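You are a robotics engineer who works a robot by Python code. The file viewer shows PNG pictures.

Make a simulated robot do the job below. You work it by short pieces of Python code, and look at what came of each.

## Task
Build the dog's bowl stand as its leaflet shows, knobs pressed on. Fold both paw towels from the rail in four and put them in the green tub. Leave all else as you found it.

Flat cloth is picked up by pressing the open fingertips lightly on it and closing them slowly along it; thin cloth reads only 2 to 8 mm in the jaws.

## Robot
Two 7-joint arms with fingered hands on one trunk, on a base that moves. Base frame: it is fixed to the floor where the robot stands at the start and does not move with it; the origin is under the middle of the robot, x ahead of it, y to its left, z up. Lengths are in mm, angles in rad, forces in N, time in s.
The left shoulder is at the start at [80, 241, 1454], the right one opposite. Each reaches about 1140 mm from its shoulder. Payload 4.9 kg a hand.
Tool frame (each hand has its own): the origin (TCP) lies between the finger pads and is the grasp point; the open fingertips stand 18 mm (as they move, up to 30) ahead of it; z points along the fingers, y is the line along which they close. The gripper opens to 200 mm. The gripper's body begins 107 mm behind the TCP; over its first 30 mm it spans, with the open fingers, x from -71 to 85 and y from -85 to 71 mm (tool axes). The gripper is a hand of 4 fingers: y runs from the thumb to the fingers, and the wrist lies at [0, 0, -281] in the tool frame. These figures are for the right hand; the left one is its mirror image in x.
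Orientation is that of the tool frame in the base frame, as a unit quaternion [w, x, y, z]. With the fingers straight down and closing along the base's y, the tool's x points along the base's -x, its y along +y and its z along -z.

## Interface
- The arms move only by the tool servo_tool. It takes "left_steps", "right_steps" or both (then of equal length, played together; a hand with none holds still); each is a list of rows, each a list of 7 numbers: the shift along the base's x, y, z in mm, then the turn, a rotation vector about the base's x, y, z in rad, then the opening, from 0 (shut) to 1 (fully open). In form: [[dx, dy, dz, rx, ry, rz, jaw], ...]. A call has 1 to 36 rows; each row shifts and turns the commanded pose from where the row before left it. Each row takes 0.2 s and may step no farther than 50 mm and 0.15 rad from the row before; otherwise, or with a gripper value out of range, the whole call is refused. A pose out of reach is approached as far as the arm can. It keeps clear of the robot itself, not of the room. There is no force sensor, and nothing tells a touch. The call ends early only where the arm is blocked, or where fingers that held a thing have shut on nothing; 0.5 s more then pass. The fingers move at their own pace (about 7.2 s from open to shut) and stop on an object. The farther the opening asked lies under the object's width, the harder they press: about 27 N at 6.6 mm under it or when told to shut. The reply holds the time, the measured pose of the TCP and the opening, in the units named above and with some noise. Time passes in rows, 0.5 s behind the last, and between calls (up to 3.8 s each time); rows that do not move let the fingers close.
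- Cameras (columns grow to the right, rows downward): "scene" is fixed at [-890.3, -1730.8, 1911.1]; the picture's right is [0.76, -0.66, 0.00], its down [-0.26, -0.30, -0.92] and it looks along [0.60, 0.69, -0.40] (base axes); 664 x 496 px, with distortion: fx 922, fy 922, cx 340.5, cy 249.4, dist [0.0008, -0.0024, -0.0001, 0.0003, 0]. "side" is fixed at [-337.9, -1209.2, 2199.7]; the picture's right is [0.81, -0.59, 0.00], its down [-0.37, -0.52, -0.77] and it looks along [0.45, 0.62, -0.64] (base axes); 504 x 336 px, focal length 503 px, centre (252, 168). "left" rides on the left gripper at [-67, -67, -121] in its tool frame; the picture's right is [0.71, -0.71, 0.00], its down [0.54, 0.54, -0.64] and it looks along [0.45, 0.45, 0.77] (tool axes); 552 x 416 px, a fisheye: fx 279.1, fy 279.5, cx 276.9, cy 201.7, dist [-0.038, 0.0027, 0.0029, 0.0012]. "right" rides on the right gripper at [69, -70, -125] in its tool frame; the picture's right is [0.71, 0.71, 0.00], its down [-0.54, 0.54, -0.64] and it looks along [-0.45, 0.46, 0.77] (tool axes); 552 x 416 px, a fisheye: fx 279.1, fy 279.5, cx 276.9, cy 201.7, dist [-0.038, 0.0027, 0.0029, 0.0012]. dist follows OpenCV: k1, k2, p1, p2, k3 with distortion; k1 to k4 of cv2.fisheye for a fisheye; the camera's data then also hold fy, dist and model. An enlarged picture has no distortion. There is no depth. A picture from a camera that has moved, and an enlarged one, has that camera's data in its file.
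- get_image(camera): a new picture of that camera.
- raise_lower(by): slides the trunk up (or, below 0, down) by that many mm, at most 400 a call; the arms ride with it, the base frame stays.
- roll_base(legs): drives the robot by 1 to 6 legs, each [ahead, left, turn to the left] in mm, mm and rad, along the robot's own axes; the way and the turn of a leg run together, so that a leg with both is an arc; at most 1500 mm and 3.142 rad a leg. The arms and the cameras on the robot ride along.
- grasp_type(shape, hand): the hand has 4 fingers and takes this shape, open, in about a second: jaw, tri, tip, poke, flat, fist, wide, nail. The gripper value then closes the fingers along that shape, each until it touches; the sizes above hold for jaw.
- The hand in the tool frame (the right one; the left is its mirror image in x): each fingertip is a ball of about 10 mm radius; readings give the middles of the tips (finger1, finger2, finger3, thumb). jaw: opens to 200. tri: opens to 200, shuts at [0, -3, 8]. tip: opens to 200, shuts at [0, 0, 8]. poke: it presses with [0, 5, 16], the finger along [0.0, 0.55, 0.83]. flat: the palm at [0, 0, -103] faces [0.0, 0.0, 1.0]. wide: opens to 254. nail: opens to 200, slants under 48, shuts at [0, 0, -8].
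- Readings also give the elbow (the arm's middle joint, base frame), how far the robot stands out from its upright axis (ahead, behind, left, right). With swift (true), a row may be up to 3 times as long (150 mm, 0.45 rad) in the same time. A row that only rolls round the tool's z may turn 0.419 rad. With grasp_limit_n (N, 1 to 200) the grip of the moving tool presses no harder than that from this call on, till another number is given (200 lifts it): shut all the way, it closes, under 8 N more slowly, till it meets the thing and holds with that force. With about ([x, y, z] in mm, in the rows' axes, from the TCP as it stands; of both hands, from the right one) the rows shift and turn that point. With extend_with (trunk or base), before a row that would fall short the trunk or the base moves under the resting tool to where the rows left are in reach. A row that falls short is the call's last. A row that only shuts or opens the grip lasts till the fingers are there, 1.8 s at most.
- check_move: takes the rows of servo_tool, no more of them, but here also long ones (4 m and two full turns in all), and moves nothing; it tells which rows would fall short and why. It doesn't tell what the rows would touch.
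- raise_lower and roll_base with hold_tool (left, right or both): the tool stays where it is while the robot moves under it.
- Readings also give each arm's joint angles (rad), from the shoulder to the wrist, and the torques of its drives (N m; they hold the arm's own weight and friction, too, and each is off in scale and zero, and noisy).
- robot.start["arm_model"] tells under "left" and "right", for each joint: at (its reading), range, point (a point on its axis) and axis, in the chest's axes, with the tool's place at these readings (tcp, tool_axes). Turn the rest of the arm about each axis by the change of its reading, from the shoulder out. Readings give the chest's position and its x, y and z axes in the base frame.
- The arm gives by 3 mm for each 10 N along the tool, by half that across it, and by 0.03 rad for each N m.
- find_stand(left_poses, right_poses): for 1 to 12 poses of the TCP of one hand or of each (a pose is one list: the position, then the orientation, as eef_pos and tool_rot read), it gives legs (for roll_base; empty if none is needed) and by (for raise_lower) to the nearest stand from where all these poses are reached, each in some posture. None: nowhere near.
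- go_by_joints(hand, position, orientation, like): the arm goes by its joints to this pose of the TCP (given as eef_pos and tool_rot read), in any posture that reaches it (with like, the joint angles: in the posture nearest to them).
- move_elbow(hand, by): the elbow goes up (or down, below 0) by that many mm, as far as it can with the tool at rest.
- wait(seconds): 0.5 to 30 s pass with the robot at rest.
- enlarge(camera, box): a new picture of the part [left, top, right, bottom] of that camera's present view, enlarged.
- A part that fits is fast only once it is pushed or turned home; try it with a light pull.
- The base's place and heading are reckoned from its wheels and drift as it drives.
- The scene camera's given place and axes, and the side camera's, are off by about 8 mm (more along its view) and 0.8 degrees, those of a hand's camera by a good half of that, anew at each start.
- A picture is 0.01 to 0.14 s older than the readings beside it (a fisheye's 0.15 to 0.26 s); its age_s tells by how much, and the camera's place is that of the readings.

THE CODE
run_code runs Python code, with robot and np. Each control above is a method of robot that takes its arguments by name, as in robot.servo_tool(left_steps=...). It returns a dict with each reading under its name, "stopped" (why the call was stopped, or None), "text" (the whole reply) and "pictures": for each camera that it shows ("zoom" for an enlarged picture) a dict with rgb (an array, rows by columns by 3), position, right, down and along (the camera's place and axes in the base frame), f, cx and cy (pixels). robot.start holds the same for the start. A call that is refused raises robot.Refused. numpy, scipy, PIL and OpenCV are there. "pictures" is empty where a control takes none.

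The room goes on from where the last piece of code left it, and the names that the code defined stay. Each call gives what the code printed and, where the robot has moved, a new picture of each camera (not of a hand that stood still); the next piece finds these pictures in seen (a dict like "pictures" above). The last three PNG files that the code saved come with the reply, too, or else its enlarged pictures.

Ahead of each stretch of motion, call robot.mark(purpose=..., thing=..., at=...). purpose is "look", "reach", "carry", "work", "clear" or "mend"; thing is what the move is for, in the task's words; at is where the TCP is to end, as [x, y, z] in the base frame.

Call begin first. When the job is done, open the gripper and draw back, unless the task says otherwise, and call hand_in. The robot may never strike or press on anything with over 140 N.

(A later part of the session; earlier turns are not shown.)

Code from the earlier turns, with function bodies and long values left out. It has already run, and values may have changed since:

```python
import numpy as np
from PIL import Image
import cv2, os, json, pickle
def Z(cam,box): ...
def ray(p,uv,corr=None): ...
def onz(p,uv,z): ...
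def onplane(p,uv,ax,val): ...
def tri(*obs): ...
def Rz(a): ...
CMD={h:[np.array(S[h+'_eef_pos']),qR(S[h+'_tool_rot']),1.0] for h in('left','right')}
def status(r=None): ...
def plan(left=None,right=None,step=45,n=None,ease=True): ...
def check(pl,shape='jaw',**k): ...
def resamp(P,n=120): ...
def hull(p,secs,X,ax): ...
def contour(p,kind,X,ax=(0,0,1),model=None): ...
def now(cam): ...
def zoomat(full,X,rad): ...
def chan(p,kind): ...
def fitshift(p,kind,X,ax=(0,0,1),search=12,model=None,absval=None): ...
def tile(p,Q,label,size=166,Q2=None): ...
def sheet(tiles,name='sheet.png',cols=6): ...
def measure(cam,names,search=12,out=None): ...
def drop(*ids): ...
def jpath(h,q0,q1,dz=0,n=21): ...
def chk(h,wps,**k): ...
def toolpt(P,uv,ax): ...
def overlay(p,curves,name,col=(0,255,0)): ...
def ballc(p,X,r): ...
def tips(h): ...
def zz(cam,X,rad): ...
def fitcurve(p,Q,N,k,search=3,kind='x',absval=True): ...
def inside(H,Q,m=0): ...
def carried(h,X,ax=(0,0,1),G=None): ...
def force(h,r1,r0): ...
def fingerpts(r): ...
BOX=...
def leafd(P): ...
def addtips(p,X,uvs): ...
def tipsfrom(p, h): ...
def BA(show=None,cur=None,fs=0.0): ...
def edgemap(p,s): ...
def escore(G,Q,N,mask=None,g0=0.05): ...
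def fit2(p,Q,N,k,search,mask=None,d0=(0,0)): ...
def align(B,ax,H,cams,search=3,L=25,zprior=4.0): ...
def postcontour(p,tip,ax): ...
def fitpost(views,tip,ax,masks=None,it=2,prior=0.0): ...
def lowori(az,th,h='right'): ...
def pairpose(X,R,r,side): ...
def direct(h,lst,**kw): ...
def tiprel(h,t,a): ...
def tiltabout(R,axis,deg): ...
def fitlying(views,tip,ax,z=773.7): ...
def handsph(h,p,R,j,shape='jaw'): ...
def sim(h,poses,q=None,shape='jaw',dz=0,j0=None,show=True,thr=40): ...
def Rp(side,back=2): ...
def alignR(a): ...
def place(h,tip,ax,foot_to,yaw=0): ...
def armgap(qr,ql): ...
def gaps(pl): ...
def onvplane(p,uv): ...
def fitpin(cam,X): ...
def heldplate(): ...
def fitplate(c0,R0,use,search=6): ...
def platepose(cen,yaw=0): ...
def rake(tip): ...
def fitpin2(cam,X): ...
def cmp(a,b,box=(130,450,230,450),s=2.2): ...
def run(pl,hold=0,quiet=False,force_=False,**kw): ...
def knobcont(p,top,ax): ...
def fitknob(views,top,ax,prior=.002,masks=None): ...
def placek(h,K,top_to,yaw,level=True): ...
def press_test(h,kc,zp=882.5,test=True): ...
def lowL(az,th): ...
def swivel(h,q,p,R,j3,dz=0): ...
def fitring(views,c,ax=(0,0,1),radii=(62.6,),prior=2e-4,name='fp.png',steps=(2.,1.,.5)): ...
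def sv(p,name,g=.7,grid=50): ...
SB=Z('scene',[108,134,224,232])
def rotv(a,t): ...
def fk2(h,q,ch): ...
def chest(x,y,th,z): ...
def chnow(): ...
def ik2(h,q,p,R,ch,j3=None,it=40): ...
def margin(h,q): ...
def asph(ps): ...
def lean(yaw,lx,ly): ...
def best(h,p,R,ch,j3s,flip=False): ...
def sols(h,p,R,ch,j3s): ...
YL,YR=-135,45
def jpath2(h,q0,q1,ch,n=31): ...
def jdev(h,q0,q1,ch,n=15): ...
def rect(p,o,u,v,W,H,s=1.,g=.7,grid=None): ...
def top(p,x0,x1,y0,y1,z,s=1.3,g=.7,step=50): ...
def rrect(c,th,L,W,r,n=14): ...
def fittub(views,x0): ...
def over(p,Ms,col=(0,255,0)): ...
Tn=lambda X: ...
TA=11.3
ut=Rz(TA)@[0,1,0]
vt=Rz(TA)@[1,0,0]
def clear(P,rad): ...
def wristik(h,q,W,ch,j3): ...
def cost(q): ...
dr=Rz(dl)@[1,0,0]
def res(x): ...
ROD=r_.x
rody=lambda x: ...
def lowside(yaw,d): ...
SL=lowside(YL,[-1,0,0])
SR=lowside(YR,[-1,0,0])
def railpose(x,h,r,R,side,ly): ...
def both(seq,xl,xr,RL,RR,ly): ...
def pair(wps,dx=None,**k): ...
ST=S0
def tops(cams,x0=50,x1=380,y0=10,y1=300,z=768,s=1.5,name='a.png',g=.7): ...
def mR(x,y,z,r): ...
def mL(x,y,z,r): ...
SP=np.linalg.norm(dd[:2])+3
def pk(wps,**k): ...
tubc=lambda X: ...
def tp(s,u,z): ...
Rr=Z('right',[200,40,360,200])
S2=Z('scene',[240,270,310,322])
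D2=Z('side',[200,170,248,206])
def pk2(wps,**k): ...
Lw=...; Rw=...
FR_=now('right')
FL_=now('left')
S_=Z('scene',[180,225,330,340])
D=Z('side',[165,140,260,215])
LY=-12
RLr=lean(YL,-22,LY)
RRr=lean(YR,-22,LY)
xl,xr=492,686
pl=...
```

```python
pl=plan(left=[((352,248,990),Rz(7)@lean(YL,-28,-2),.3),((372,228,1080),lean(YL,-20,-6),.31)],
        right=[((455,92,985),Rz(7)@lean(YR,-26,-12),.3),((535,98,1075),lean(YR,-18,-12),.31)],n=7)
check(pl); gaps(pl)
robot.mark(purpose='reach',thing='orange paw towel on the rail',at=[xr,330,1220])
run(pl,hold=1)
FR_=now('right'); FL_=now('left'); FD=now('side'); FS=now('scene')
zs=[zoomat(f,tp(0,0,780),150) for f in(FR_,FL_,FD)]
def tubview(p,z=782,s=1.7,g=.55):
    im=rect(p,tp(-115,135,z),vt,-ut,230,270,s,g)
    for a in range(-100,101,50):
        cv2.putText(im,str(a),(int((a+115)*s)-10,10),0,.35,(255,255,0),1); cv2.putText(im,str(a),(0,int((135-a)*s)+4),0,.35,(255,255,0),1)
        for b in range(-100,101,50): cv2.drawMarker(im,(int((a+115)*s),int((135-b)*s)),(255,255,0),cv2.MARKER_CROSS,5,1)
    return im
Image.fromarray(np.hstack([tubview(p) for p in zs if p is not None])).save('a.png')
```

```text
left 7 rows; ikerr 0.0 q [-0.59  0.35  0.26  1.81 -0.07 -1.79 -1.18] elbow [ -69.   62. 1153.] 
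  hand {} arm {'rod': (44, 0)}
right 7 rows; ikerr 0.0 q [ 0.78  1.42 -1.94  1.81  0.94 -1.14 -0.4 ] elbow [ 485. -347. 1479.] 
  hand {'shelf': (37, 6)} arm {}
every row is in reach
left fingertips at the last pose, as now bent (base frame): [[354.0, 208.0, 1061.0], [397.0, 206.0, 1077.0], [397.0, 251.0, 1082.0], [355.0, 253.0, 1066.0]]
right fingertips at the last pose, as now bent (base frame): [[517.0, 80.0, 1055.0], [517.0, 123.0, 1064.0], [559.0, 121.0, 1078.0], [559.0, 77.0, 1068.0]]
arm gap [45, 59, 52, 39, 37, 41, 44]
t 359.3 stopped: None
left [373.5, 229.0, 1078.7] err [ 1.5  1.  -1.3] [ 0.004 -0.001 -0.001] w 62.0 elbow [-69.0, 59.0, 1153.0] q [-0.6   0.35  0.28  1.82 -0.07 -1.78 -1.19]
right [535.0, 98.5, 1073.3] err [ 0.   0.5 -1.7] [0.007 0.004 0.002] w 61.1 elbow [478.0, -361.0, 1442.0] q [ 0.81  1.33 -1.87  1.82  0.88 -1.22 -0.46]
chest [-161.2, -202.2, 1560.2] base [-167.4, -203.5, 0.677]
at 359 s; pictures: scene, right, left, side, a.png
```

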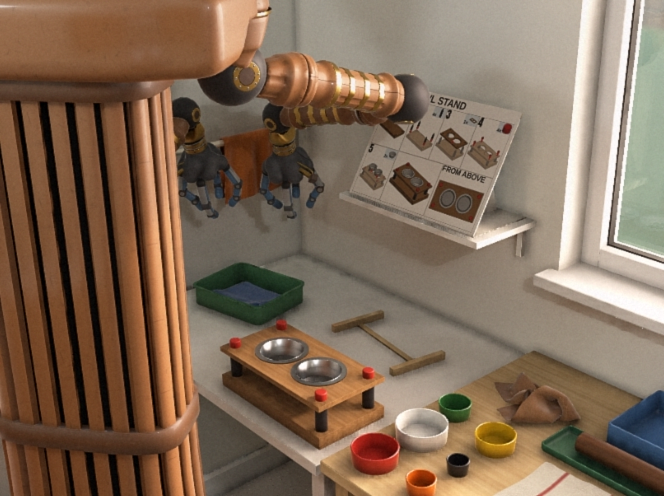

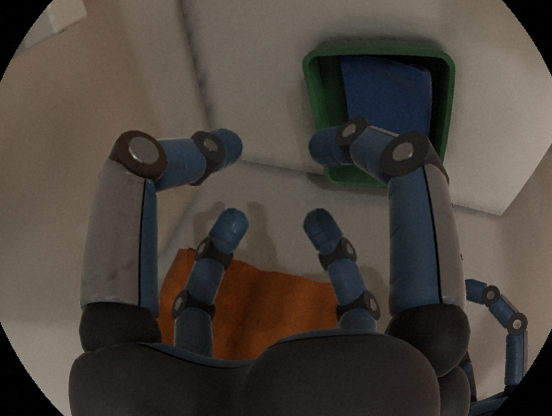

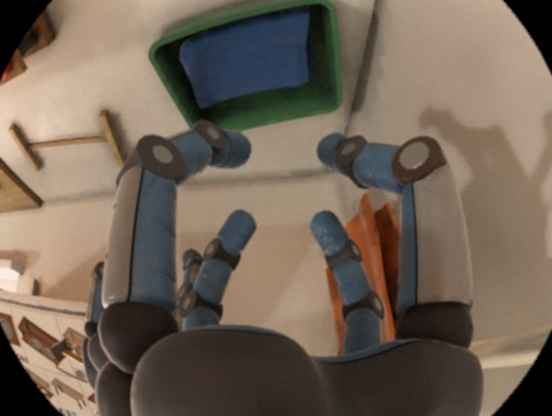

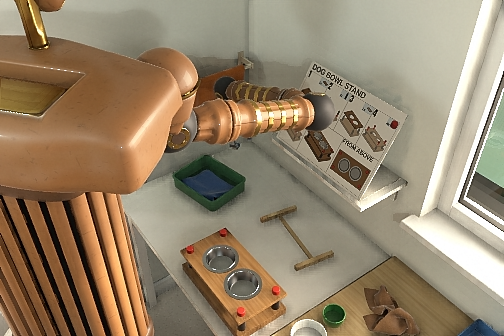

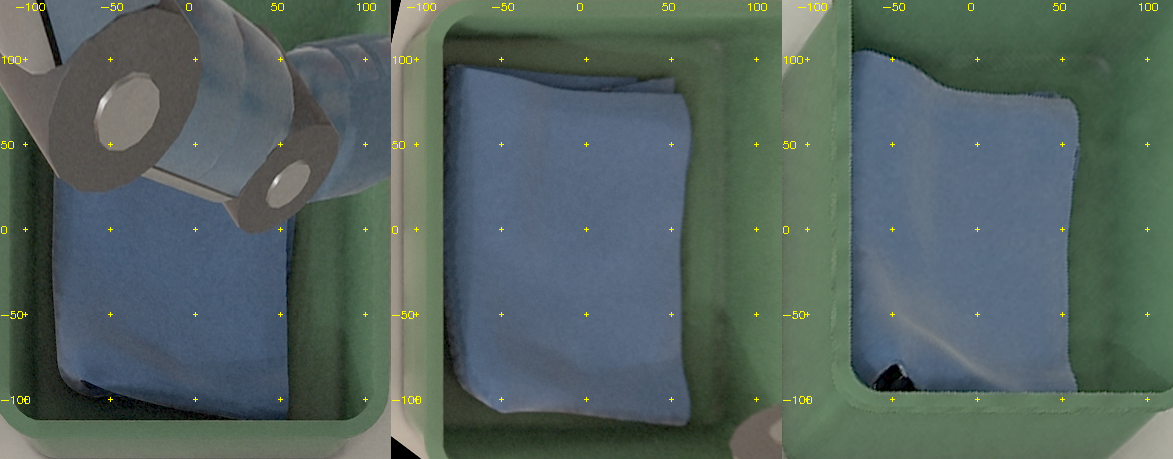

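```python
pl=plan(left=[((415,222,1200),lean(YL,-22,-12),.31),((466,262,1278),lean(YL,-22,-14),.31),(railpose(xl-6,52,41,RLr,SL,LY),RLr,.31)],
        right=[((615,165,1200),lean(YR,-22,-13),.31),((668,255,1278),lean(YR,-22,-14),.31),(railpose(xr,52,41,RRr,SR,LY),RRr,.31)],n=12)
check(pl); gaps(pl); run(pl,hold=1)
L1=Z('left',[205,0,345,140]); R1=Z('right',[225,90,345,210]); SO=Z('scene',[205,110,315,208]); DO=Z('side',[165,55,260,138])
Image.fromarray(np.hstack([sv(L1,None),sv(R1,None)])).save('a.png'); sv(SO,'b.png'); sv(DO,'c.png')
```

```text
left 12 rows; ikerr 0.0 q [-0.45  0.84  0.18  1.46 -0.18 -1.84 -1.29] elbow [  92.  121. 1291.] 
  hand {'wally': (25, 11), 'rod': (33, 11)} arm {}
right 12 rows; ikerr 0.0001 q [ 0.25  1.54 -1.61  0.83  1.25 -1.23 -0.99] elbow [ 434. -118. 1547.] 
  hand {'wally': (27, 11), 'rod': (33, 11)} arm {}
every row is in reach
left fingertips at the last pose, as now bent (base frame): [[487.0, 295.0, 1246.0], [541.0, 291.0, 1267.0], [541.0, 348.0, 1279.0], [488.0, 351.0, 1258.0]]
right fingertips at the last pose, as now bent (base frame): [[686.0, 293.0, 1245.0], [686.0, 350.0, 1258.0], [739.0, 346.0, 1279.0], [739.0, 290.0, 1266.0]]
arm gap [45, 51, 57, 63, 67, 68, 64, 61, 59, 61, 63, 64]
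t 362.9 stopped: None
left [510.6, 319.7, 1270.2] err [ 0.7  0.9 -0.3] [ 0.002  0.    -0.002] w 62.0 elbow [92.0, 114.0, 1289.0] q [-0.47  0.83  0.2   1.47 -0.2  -1.84 -1.3 ]
right [709.4, 317.9, 1269.3] err [-0.5  0.8 -1.2] [0.005 0.003 0.001] w 61.1 elbow [438.0, -125.0, 1542.0] q [ 0.26  1.53 -1.57  0.86  1.22 -1.24 -0.98]
chest [-159.7, -200.1, 1559.2] base [-167.4, -203.5, 0.677]
at 363 s; pictures: scene, right, left, side, a.png, b.png, c.png
```

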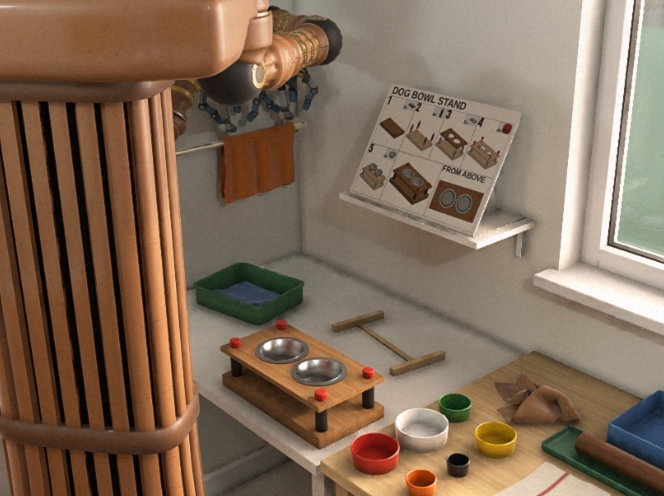

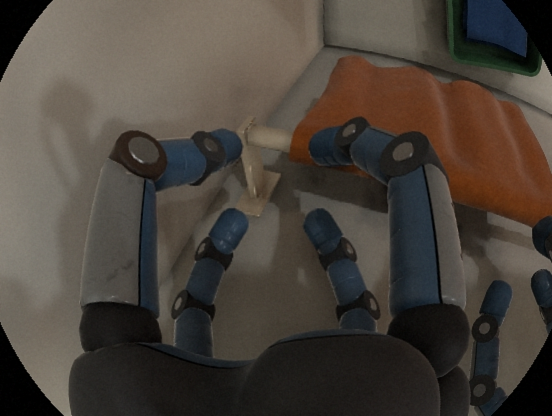

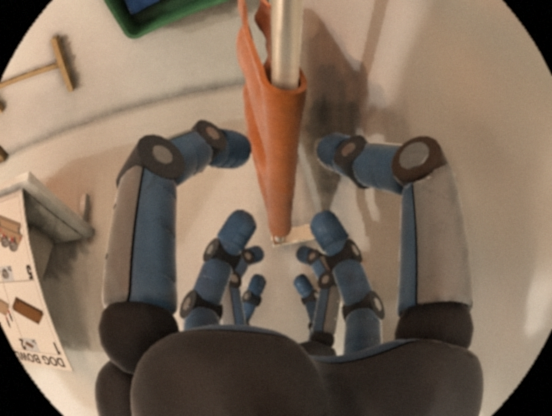

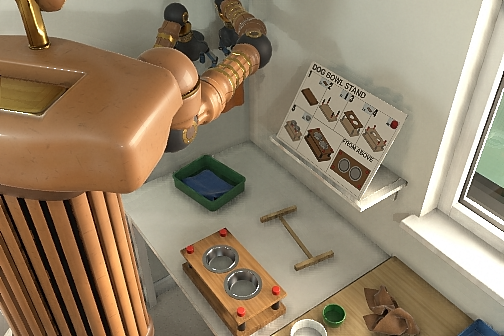

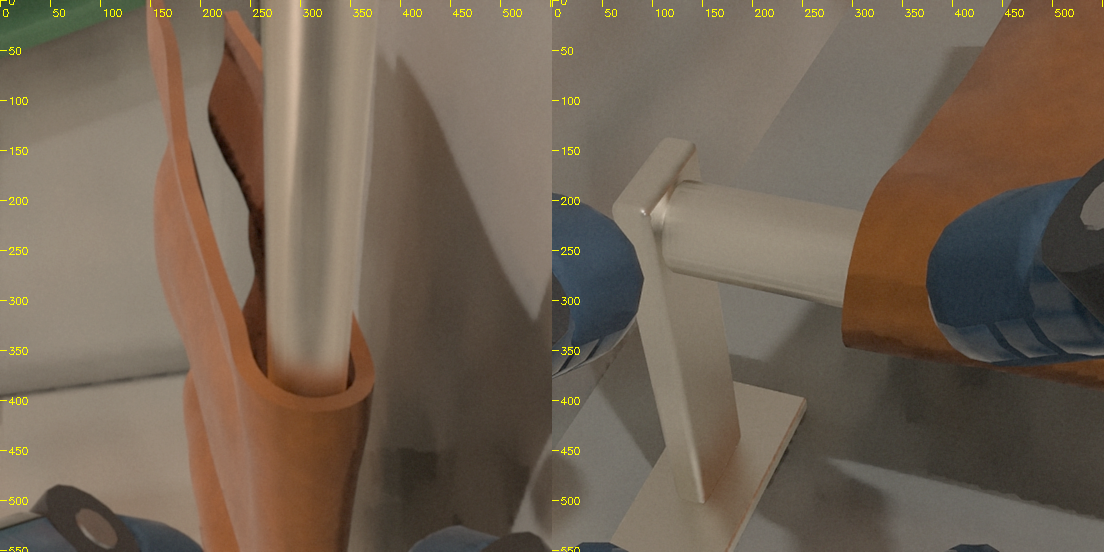

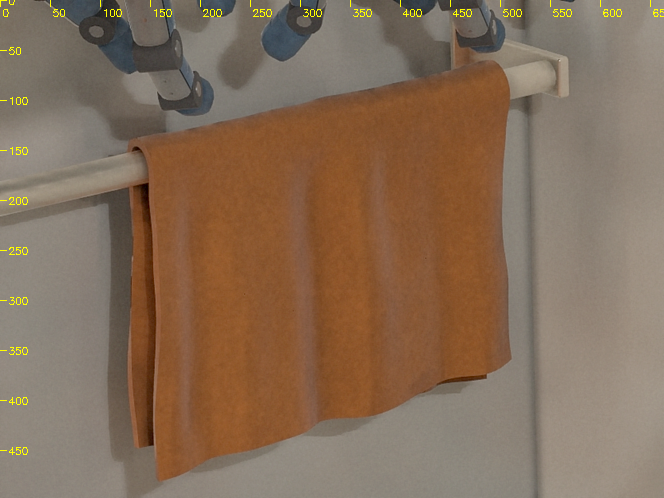

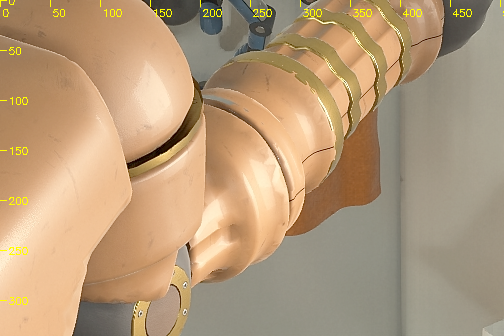

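```python
FR_=now('right'); FL_=now('left')
print('top near',onplane(L1,(312,410),2,1218).round(1),'top far',onplane(R1,(291,346),1,rody(720)).round(1),'bracket',onplane(R1,(112,225),1,rody(760)).round(1))
for p,uv in((L1,(264,100)),(L1,(371,100)),(L1,(266,300)),(L1,(353,300)),(R1,(220,195)),(R1,(220,289))):
    o,d=ray(p,uv); n_=np.cross(d,dr); n_/=np.linalg.norm(n_); print(round(abs((np.array([300,ROD[0],ROD[1]])-o)@n_),1),end=' ')
print()
print('bb near',tri((L1,(232,12)),(SO,(137,447))),'fb near',onplane(SO,(160,481),1,319).round(),'fb far',tri((FR_,(340,58)),(SO,(511,359))))
print('front hem',[onplane(SO,uv,1,319).round() for uv in((215,457),(280,437),(320,421),(370,415),(440,381))],'bb far',onplane(SO,(487,378),1,342).round())
# same numbers for the blue towel as it hung, for comparison
print('blue front hem',[onplane(SB,uv,1,322).round() for uv in((168,491),(230,466),(300,430),(400,416),(480,385),(567,363))])
```

```text
top near [ 473.8  331.1 1218. ] top far [ 717.8  331.4 1223.4] bracket [ 762.6  331.1 1201.9]
8.7 9.0 8.9 9.0 9.2 7.9 
bb near (array([ 470.599,  345.464, 1036.915]), [0.2, 0.2]) fb near [ 467.  319. 1025.] fb far (array([ 716.686,  318.112, 1039.346]), [0.0, 0.0])
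front hem [array([ 504.,  319., 1030.]), array([ 549.,  319., 1031.]), array([ 578.,  319., 1034.]), array([ 613.,  319., 1029.]), array([ 664.,  319., 1038.])] bb far [ 717.  342. 1022.]
blue front hem [array([ 174.,  322., 1023.]), array([ 211.,  322., 1027.]), array([ 254.,  322., 1036.]), array([ 314.,  322., 1029.]), array([ 366.,  322., 1034.]), array([ 422.,  322., 1032.])]
at 363 s; pictures: none, as the robot has not moved
```

```python
LY=-8; RLr=lean(YL,-22,LY); RRr=lean(YR,-22,LY); xl,xr=491,684
BOX.pop('orange',None)
pl=both([(38,41,.31),(22,41,.31),(9,40,.30),(3,37,.27),(3,33,.22),(3,30,.17),(3,28,.12)],xl,xr,RLr,RRr,LY); check(pl)
robot.mark(purpose='reach',thing='orange paw towel on the rail',at=railpose(xr,3,28,RRr,SR,LY).tolist())
run(pl,quiet=True,grasp_limit_n=8); print(ST['left_fingertips'],ST['right_fingertips'])
robot.mark(purpose='work',thing='pinch the orange towel off the rail',at=railpose(xr,38,11,RRr,SR,LY).tolist())
pl=both([(5,27,.10),(8,25,.08),(11,22.5,.05),(13.5,19.5,.02),(15.5,16.5,0),(17.5,13.5,0),(19.5,11,0),(23,11,0),(29,11,0),(38,11,0)],xl,xr,RLr,RRr,LY)
run(pl,hold=1)
for h in('left','right'): print(h,ST[h+'_fingertips'])
a=Z('left',[190,50,370,230]); b=Z('right',[190,70,380,260]); Image.fromarray(np.hstack([sv(a,None,grid=0),sv(b,None,grid=0)])).save('a.png')
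SO=Z('scene',[205,100,315,198]); sv(SO,'b.png')
```

```text
left 7 rows; ikerr 0.0001 q [-0.45  0.79  0.24  1.43 -0.13 -1.79 -1.3 ] elbow [  80.  123. 1273.] 
  hand {'wally': (12, 2), 'rod': (-14, 6)} arm {'wally': (73, 6)}
right 7 rows; ikerr 0.0001 q [ 0.16  1.49 -1.6   0.71  1.21 -1.24 -1.03] elbow [ 413.  -82. 1520.] 
  hand {'wally': (14, 3), 'rod': (-16, 6)} arm {'wally': (75, 6)}
every row is in reach
left fingertips at the last pose, as now bent (base frame): [[483.0, 306.0, 1196.0], [537.0, 303.0, 1218.0], [537.0, 360.0, 1226.0], [484.0, 362.0, 1205.0]]
right fingertips at the last pose, as now bent (base frame): [[675.0, 304.0, 1196.0], [675.0, 361.0, 1205.0], [729.0, 358.0, 1226.0], [728.0, 301.0, 1217.0]]
[[-21.9, 2.2, 5.1], [-0.6, 18.7, 2.9], [18.9, 0.5, 2.9], [-0.6, -24.6, 6.5]] [[26.9, -1.6, 9.6], [-1.7, 27.6, 10.6], [-23.1, -0.7, 8.4], [0.0, -22.1, 8.5]]
t 367.5 stopped: None
left [496.3, 327.9, 1248.3] err [ 1.1  1.2 -1.3] [ 0.002  0.001 -0.003] w 26.0 elbow [83.0, 117.0, 1279.0] q [-0.47  0.8   0.26  1.48 -0.15 -1.85 -1.32]
right [687.8, 325.9, 1248.5] err [-0.4  0.9 -1.1] [0.002 0.003 0.001] w 20.8 elbow [424.0, -101.0, 1537.0] q [ 0.2   1.52 -1.61  0.82  1.21 -1.28 -0.97]
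chest [-159.8, -199.4, 1560.3] base [-167.4, -203.5, 0.677]
left [[-15.4, 1.6, 4.2], [0.5, 14.4, 3.4], [14.5, 0.6, 2.9], [0.5, -16.5, 4.6]]
right [[11.7, -3.2, 5.1], [-1.8, 16.4, 5.9], [-13.6, 1.2, 4.5], [0.8, -16.0, 5.7]]
at 368 s; pictures: scene, right, left, side, a.png, b.png
```

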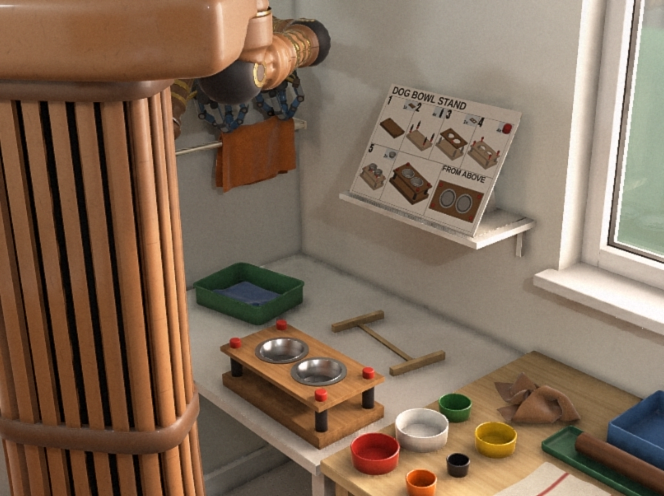

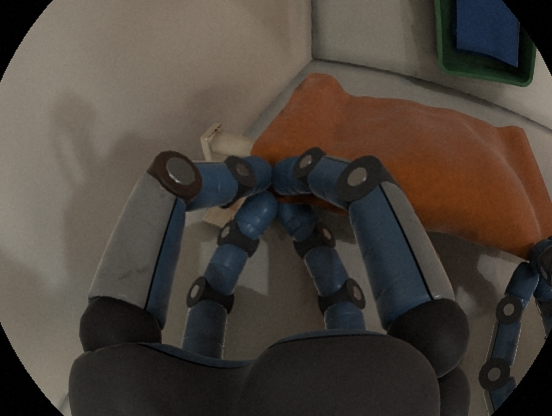

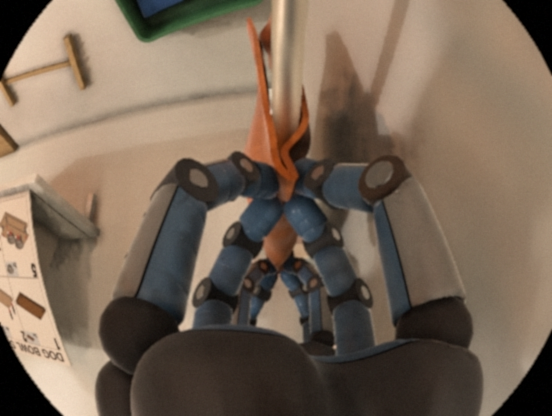

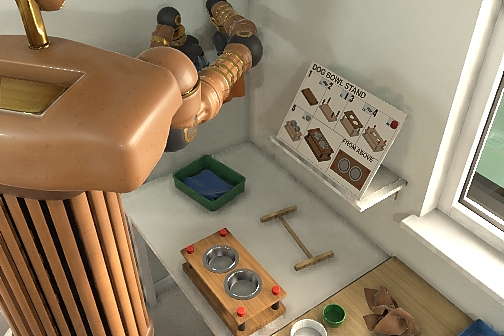

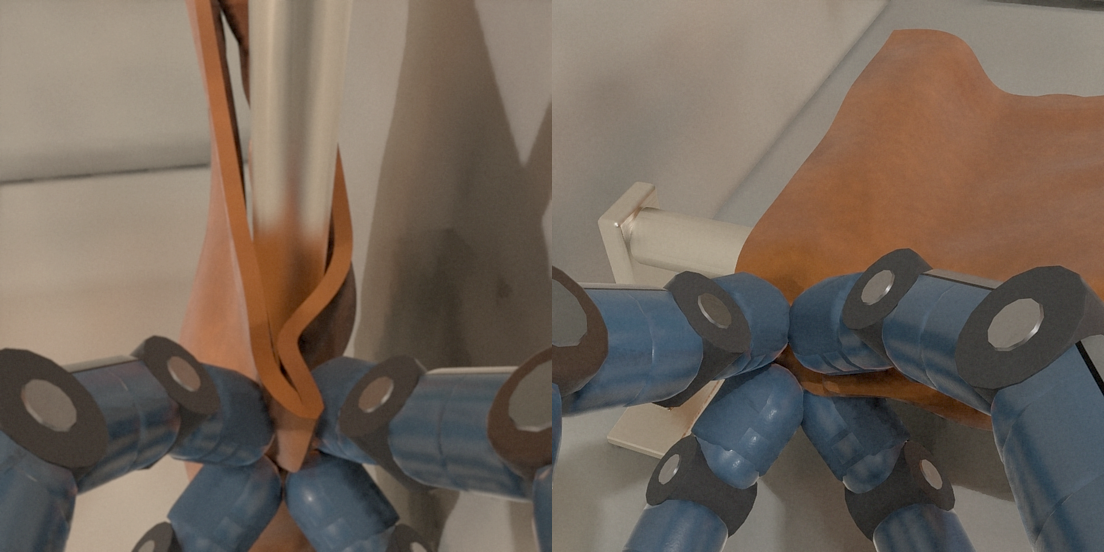

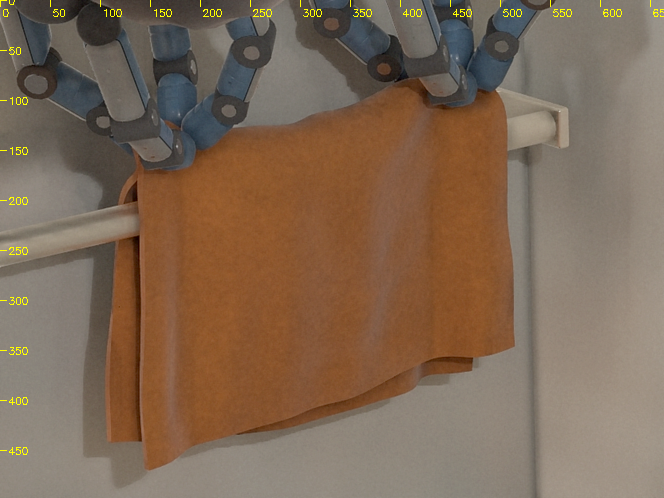

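```python
PLc=CMD['left'][0].copy(); print(PLc,CMD['right'][0]-PLc)
def pair2(wps,**k):
    return plan(left=[(np.array(p,float),lean(YL,lx,ly),j) for p,sp,lx,ly,j in wps],right=[(np.array(p,float)+[sp,-1.6,0],lean(YR,lx,ly),j) for p,sp,lx,ly,j in wps],**k)
pl=pair2([((494,308,1315),195,-24,-17,0),((484,272,1362),198,-26,-27,0),((450,246,1340),201,-25,-26,0),((350,236,1215),202,-22,-20,0),((240,236,1110),202,-22,-17,0)],n=24)
check(pl,j0=.05); gaps(pl)
```

```text
[ 495.215  326.667 1249.627] [193.    -1.64   0.  ]
left 24 rows; ikerr 0.0002 q [-0.61  0.07  0.25  2.24 -0.17 -1.84 -1.24] elbow [-187.   51. 1116.] 
  hand {'wally': (29, 0), 'rod': (24, 0)} arm {}
right 24 rows; ikerr 0.0001 q [ 0.51  1.33 -1.8   1.79  0.8  -1.33 -0.19] elbow [ 466. -226. 1446.] 
  hand {'wally': (31, 0), 'rod': (25, 0)} arm {}
every row is in reach
left fingertips at the last pose, as now bent (base frame): [[235.0, 228.0, 1098.0], [250.0, 227.0, 1107.0], [250.0, 246.0, 1112.0], [232.0, 251.0, 1103.0]]
right fingertips at the last pose, as now bent (base frame): [[438.0, 227.0, 1099.0], [435.0, 250.0, 1104.0], [451.0, 245.0, 1110.0], [454.0, 225.0, 1104.0]]
arm gap [58, 58, 58, 57, 57, 57, 59, 60, 61, 62, 62, 63, 64, 64, 65, 66, 66, 66, 66, 66, 66, 66, 66, 66]
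at 369 s; pictures: scene, side
```

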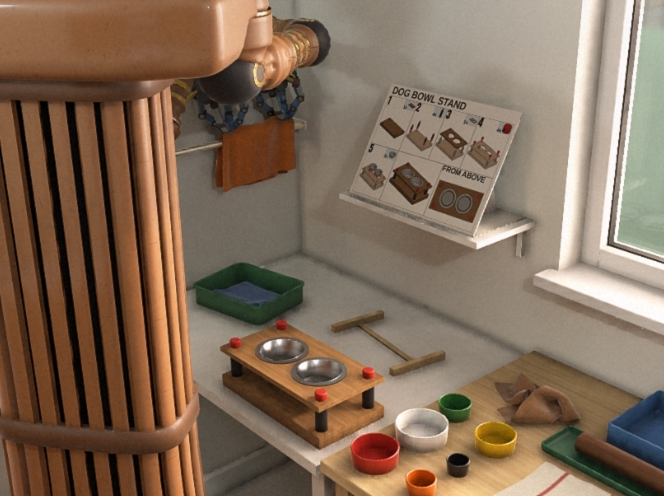

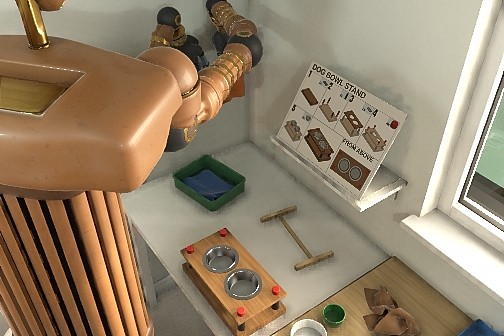

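```python
pl=pair2([((494,308,1315),195,-27,-17,0),((486,272,1360),198,-33,-28,0),((452,246,1332),201,-33,-27,0),((360,236,1210),202,-28,-21,0),((255,236,1105),202,-22,-17,0)],n=24)
q=np.array(ST['left_joint angles']); o=[]
for p,R,j in pl['left'][1]: q,e=ik2('left',q,p,R,chnow()); o.append(round(q[5],2))
print(o); check(pl,j0=.05)
robot.mark(purpose='carry',thing='orange paw towel to the table',at=[255,236,1105])
run(pl,hold=2)
for h in('left','right'): print(h,ST[h+'_fingertips'])
SO=Z('scene',[170,185,290,300]); sv(SO,'b.png'); L=Z('left',[190,0,330,120]); Rr=Z('right',[290,30,550,260]); Image.fromarray(np.hstack([sv(L,None),sv(Rr,None,.55)])).save('a.png')
```

```text
[np.float64(-1.85), np.float64(-1.85), np.float64(-1.86), np.float64(-1.85), np.float64(-1.84), np.float64(-1.83), np.float64(-1.82), np.float64(-1.83), np.float64(-1.84), np.float64(-1.85), np.float64(-1.86), np.float64(-1.86), np.float64(-1.86), np.float64(-1.85), np.float64(-1.85), np.float64(-1.85), np.float64(-1.84), np.float64(-1.84), np.float64(-1.84), np.float64(-1.83), np.float64(-1.83), np.float64(-1.82), np.float64(-1.81), np.float64(-1.81)]
left 24 rows; ikerr 0.0001 q [-0.55  0.09  0.17  2.2  -0.17 -1.82 -1.23] elbow [-178.   53. 1118.] 
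  hand {'wally': (29, 0), 'rod': (24, 0)} arm {}
right 24 rows; ikerr 0.0001 q [ 0.52  1.34 -1.81  1.76  0.8  -1.3  -0.21] elbow [ 467. -229. 1447.] 
  hand {'wally': (31, 0), 'rod': (25, 0)} arm {}
every row is in reach
left fingertips at the last pose, as now bent (base frame): [[250.0, 228.0, 1093.0], [265.0, 227.0, 1102.0], [265.0, 246.0, 1107.0], [247.0, 251.0, 1098.0]]
right fingertips at the last pose, as now bent (base frame): [[453.0, 227.0, 1094.0], [450.0, 250.0, 1099.0], [466.0, 245.0, 1106.0], [470.0, 225.0, 1099.0]]
t 374.5 stopped: None
left [256.1, 236.9, 1104.0] err [ 1.1  0.9 -1. ] [ 0.003 -0.003 -0.005] w 23.6 elbow [-179.0, 51.0, 1118.0] q [-0.54  0.09  0.17  2.19 -0.16 -1.81 -1.24]
right [456.6, 235.3, 1104.5] err [-0.4  0.9 -0.5] [0.005 0.006 0.001] w 20.5 elbow [466.0, -232.0, 1449.0] q [ 0.51  1.34 -1.82  1.74  0.81 -1.28 -0.21]
chest [-162.4, -201.2, 1559.7] base [-167.4, -203.5, 0.677]
left [[-13.3, 1.2, 5.0], [0.1, 13.2, 3.1], [13.0, -0.8, 2.9], [-0.6, -17.3, 5.6]]
right [[11.7, -3.2, 5.1], [-1.8, 16.4, 5.9], [-12.7, 1.8, 5.2], [0.8, -16.0, 5.7]]
at 375 s; pictures: scene, right, left, side, b.png, a.png
```

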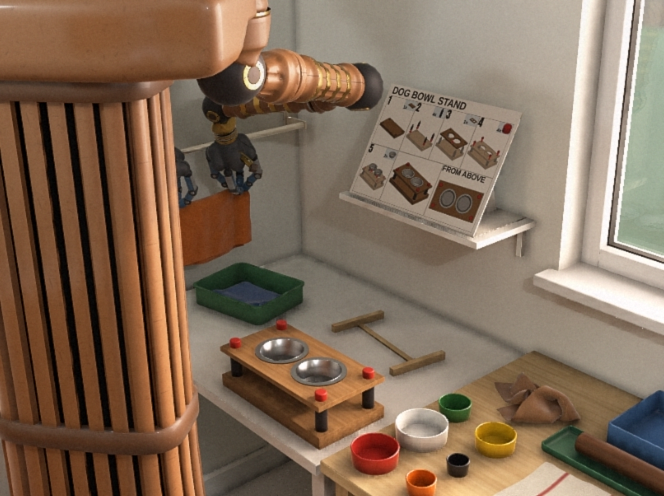

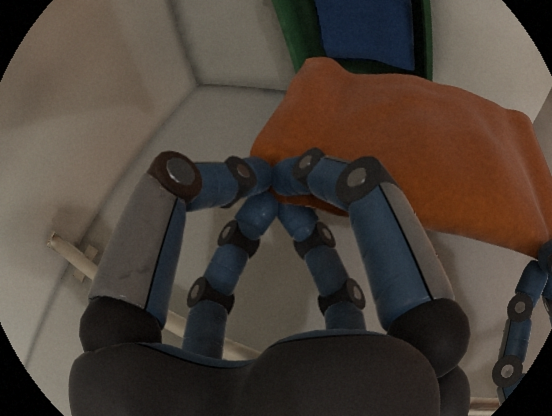

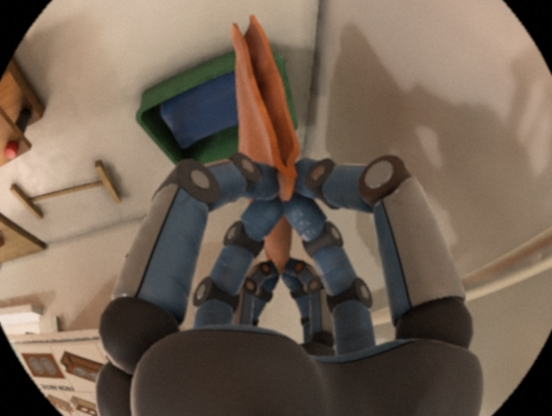

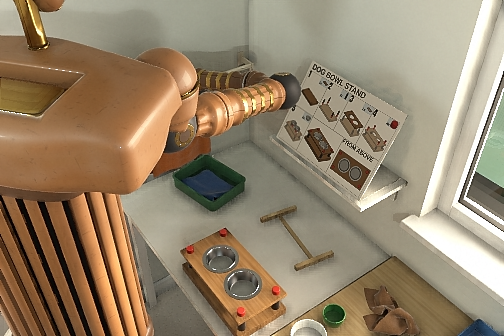

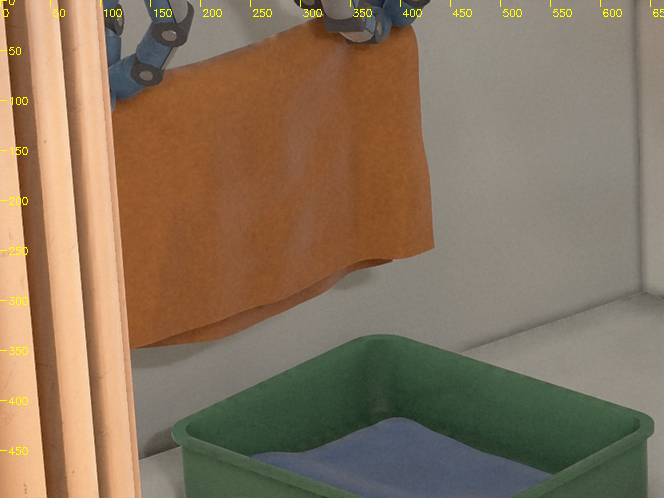

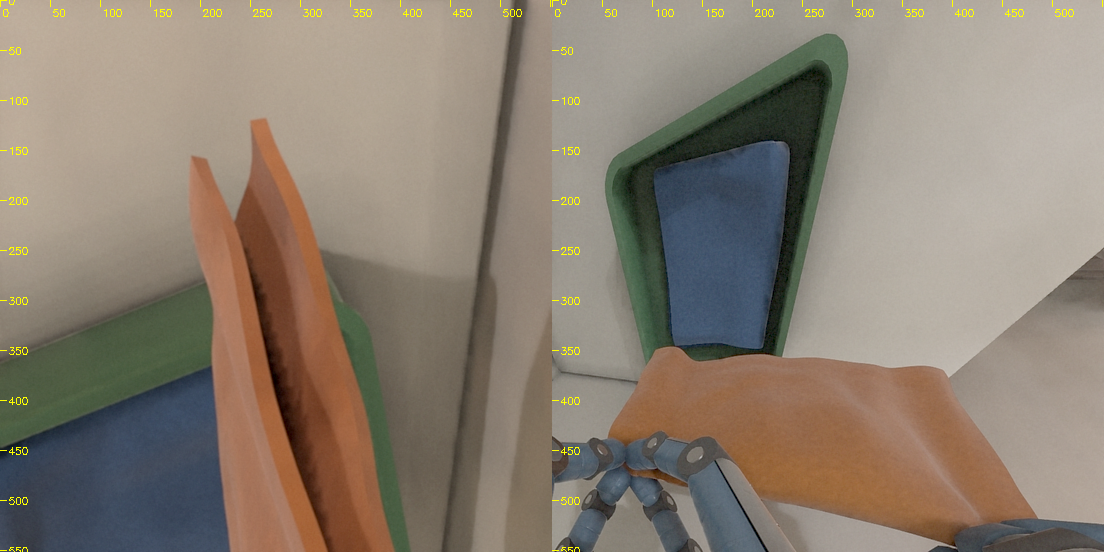

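```python
FR_=now('right')
print('fb near',tri((L,(199,157)),(Rr,(395,371))),'fb far',tri((SO,(434,248)),(FR_,(308,59))))
print('bb near',onplane(L,(259,120),2,915).round())
XL=122
LAY=[((190,130,1050),202,-22,-14,0),((XL+6,22,1000),202,-22,-8,0),((XL,0,972),202,-22,-4,0),((XL,10,945),202,-22,0,0),((XL,60,897),202,-22,6,0),((XL,116,850),202,-22,12,0),((XL,164,813),202,-22,18,0),((XL,202,793),202,-22,21,0)]
pl=pair2(LAY,n=30); check(pl,j0=.05); gaps(pl)
```

```text
fb near (array([223.96 , 242.154, 919.479]), [2.3, 2.3]) fb far (array([489.388, 232.766, 929.58 ]), [3.0, 3.0])
bb near [221. 263. 915.]
left 30 rows; ikerr 0.0003 q [-0.54 -0.2   0.5   1.66  0.62 -1.4  -1.42] elbow [-313.   47. 1114.] 
  hand {'table': (11, 29)} arm {'wally': (72, 29)}
right 30 rows; ikerr 0.0003 q [-0.22  0.96 -1.88  0.69  1.04 -1.37 -0.53] elbow [ 237.  -34. 1295.] 
  hand {'table': (11, 29), 'tub': (-8, 29)} arm {'wally': (73, 29)}
every row is in reach
left fingertips at the last pose, as now bent (base frame): [[117.0, 190.0, 789.0], [132.0, 195.0, 796.0], [132.0, 213.0, 789.0], [114.0, 211.0, 778.0]]
right fingertips at the last pose, as now bent (base frame): [[320.0, 189.0, 789.0], [317.0, 210.0, 779.0], [333.0, 210.0, 787.0], [336.0, 190.0, 795.0]]
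arm gap [68, 68, 68, 68, 68, 68, 68, 68, 68, 68, 68, 68, 68, 68, 68, 68, 67, 67, 67, 67, 67, 67, 67, 67, 67, 67, 67, 67, 67, 67]
at 377 s; pictures: scene, side
```

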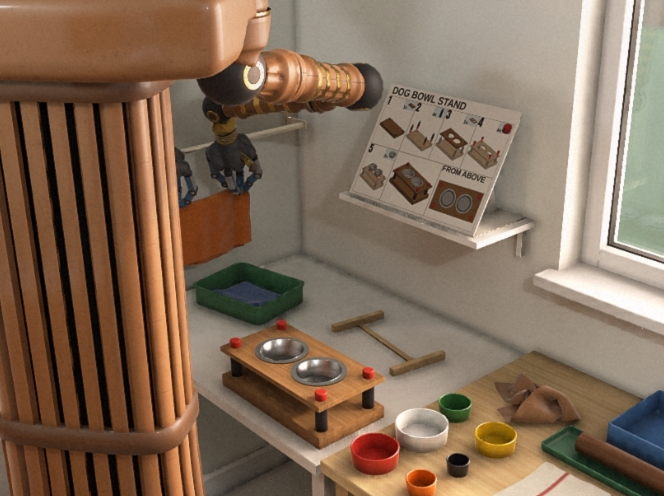

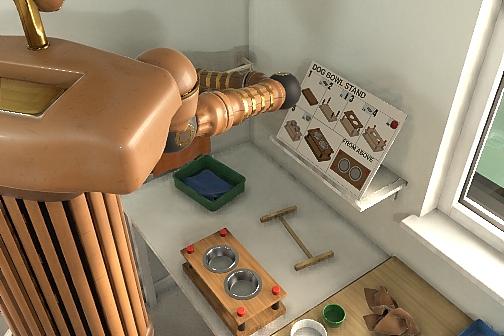

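```python
LAY=[((190,130,1050),202,-22,-14,0),((126,20,1002),202,-22,-8,0),((120,-4,974),202,-22,-4,0),((120,5,946),202,-22,0,0),((117,55,898),202,-23,6,0),((114,110,851),202,-24,12,0),((111,158,814),202,-26,17,0),((109,195,794),202,-27,20,0)]
REL=[((107,200,796),202,-27,19,.12),((103,206,802),202,-27,17,.2),((101,211,818),202,-26,14,.24),((103,211,842),202,-24,12,.3)]
pl=pair2(LAY,n=30); check(pl,j0=.05)
pr=pair2(LAY+REL,n=36); sim('right',pr['right'][1][-9:],j0=.1,q=sim('right',pl['right'][1],show=False))
```

```text
left 30 rows; ikerr 0.0003 q [-0.57 -0.29  0.5   1.71  0.7  -1.27 -1.43] elbow [-353.   45. 1121.] 
  hand {'table': (11, 29)} arm {}
right 30 rows; ikerr 0.0003 q [-0.2   0.96 -1.92  0.8   0.94 -1.41 -0.41] elbow [ 242.  -41. 1291.] 
  hand {'table': (11, 29), 'tub': (9, 29)} arm {}
every row is in reach
left fingertips at the last pose, as now bent (base frame): [[105.0, 183.0, 789.0], [120.0, 188.0, 798.0], [119.0, 206.0, 791.0], [102.0, 204.0, 779.0]]
right fingertips at the last pose, as now bent (base frame): [[308.0, 182.0, 790.0], [305.0, 203.0, 780.0], [320.0, 204.0, 789.0], [324.0, 183.0, 797.0]]
right 9 rows; ikerr 0.0001 q [-0.02  1.03 -1.93  1.12  0.89 -1.43 -0.28] elbow [ 306.  -69. 1317.] 
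  hand {'table': (9, 4), 'tub': (8, 4)} arm {'rod': (74, 8)}
at 377 s; pictures: scene, side
```

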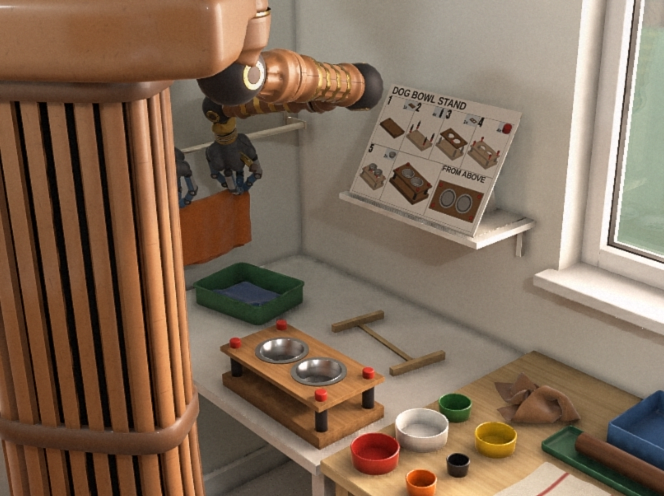

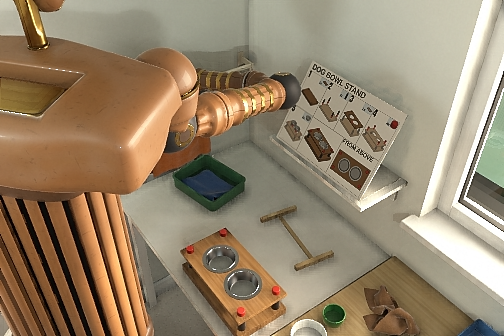

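```python
robot.mark(purpose='carry',thing='orange paw towel, laid doubled on the table',at=[109,195,794])
run(pair2(LAY[:3],n=11),quiet=True)
run(pair2(LAY[3:],n=16),hold=1)
sv(Z('side',[100,150,240,255]),'b.png'); L=Z('left',[60,30,330,250]); Rr=Z('right',[180,20,550,270]); Image.fromarray(np.hstack([sv(L,None),sv(Rr,None,.55)])).save('a.png')
```

```text
t 383.8 stopped: None
left [109.8, 196.4, 793.1] err [ 0.8  1.4 -0.9] [ 0.003 -0.002 -0.001] w 23.2 elbow [-347.0, 40.0, 1120.0] q [-0.54 -0.28  0.48  1.7   0.69 -1.27 -1.44]
right [309.5, 194.8, 793.2] err [-1.5  1.4 -0.8] [0.006 0.005 0.002] w 20.1 elbow [242.0, -47.0, 1285.0] q [-0.19  0.94 -1.88  0.8   0.9  -1.42 -0.42]
chest [-165.2, -200.0, 1560.1] base [-167.4, -203.5, 0.677]
at 384 s; pictures: scene, right, left, side, b.png, a.png
```

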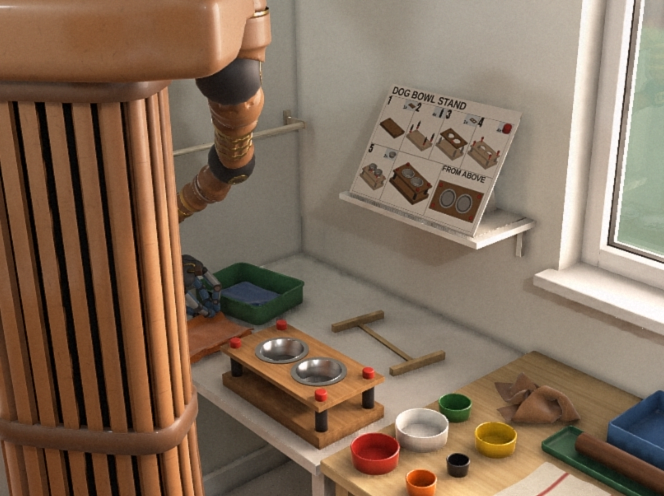

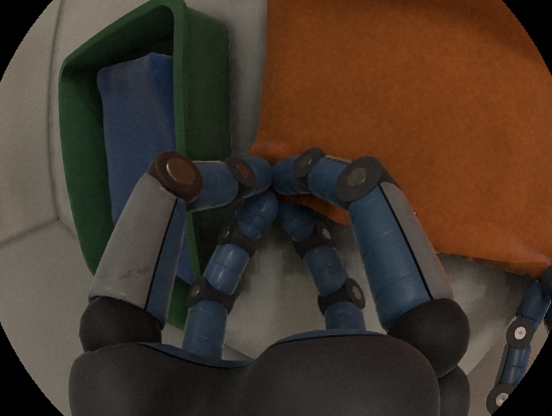

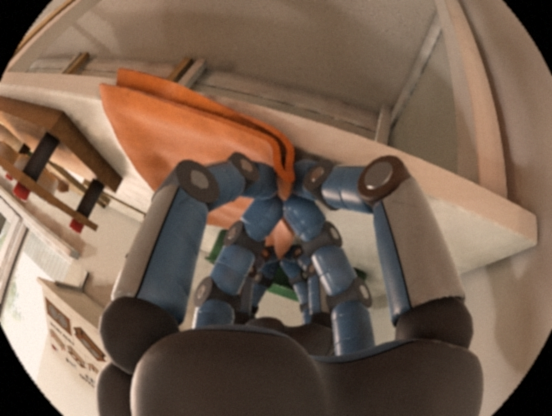

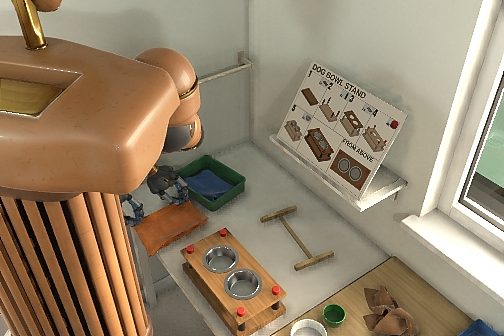

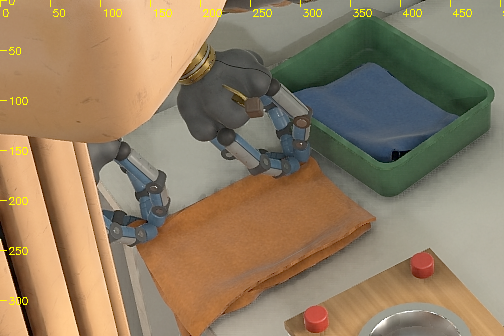

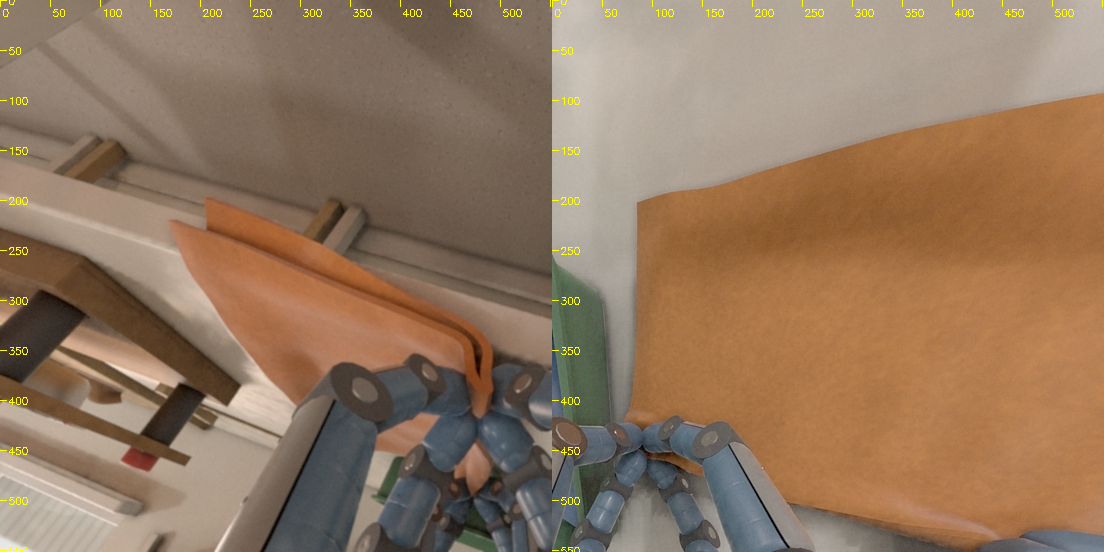

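```python
D=Z('side',[140,205,215,262]); S_=Z('scene',[180,310,265,375]); L=Z('left',[80,50,200,160]); sv(D,'a.png',.6); sv(S_,'b.png',.6); sv(L,'c.png',.7)
```

```text
at 384 s; pictures: a.png, b.png, c.png
```

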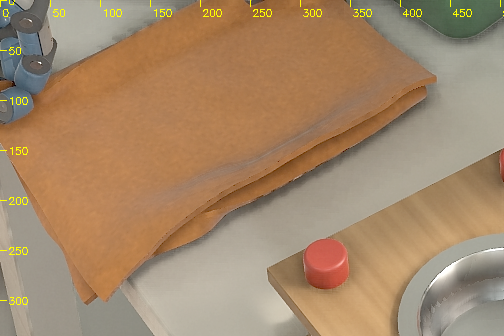

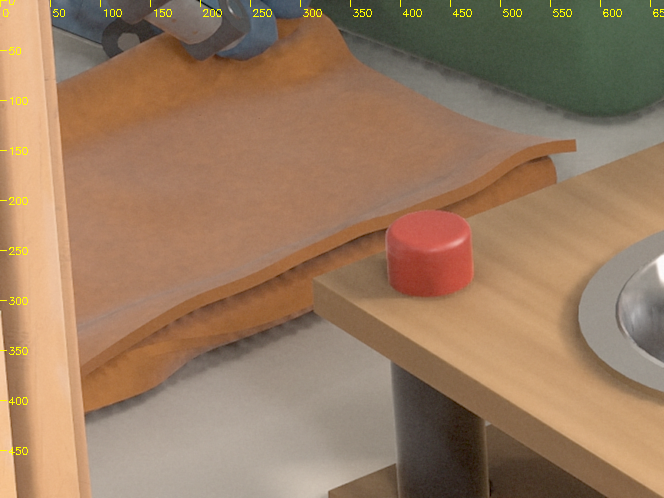

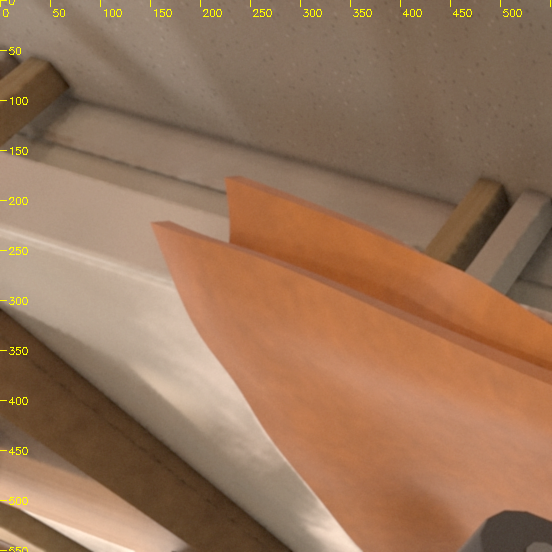

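```python
robot.mark(purpose='mend',thing='orange paw towel, tucked hem freed',at=[120,2,964])
BACK=[((112,150,836),202,-25,15,0),((116,85,905),202,-23,8,0),((120,30,952),202,-22,2,0),((120,2,965),202,-22,0,0)]
pl=pair2(BACK,n=12); check(pl,j0=.05); run(pl,hold=3)
D=Z('side',[125,170,230,262]); S_=Z('scene',[175,260,275,370]); L=Z('left',[170,0,330,130]); sv(D,'a.png',.6); sv(S_,'b.png',.6); sv(L,'c.png',.7)
```

```text
left 12 rows; ikerr 0.0 q [-0.73 -0.39 -0.05  2.29 -0.06 -1.53 -0.7 ] elbow [-390.   40. 1129.] 
  hand {'table': (19, 0)} arm {}
right 12 rows; ikerr 0.0001 q [ 0.74  1.13 -2.17  2.09  0.58 -1.59 -0.07] elbow [ 437. -328. 1349.] 
  hand {'table': (19, 0), 'tub': (12, 0)} arm {}
every row is in reach
left fingertips at the last pose, as now bent (base frame): [[114.0, -9.0, 956.0], [130.0, -5.0, 965.0], [130.0, 12.0, 965.0], [112.0, 14.0, 956.0]]
right fingertips at the last pose, as now bent (base frame): [[318.0, -10.0, 957.0], [315.0, 13.0, 956.0], [331.0, 10.0, 963.0], [334.0, -10.0, 963.0]]
t 387.1 stopped: None
left [121.4, 3.0, 964.7] err [ 1.4  1.  -0.3] [ 0.002 -0.001  0.004] w 23.2 elbow [-390.0, 36.0, 1131.0] q [-0.71 -0.39 -0.06  2.29 -0.06 -1.51 -0.7 ]
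right [321.4, 1.1, 964.8] err [-0.6  0.7 -0.2] [-0.004  0.006  0.006] w 20.1 elbow [453.0, -307.0, 1375.0] q [ 0.67  1.2  -2.2   2.08  0.63 -1.53  0.  ]
chest [-164.4, -202.6, 1560.3] base [-167.4, -203.5, 0.677]
at 387 s; pictures: scene, right, left, side, a.png, b.png, c.png
```

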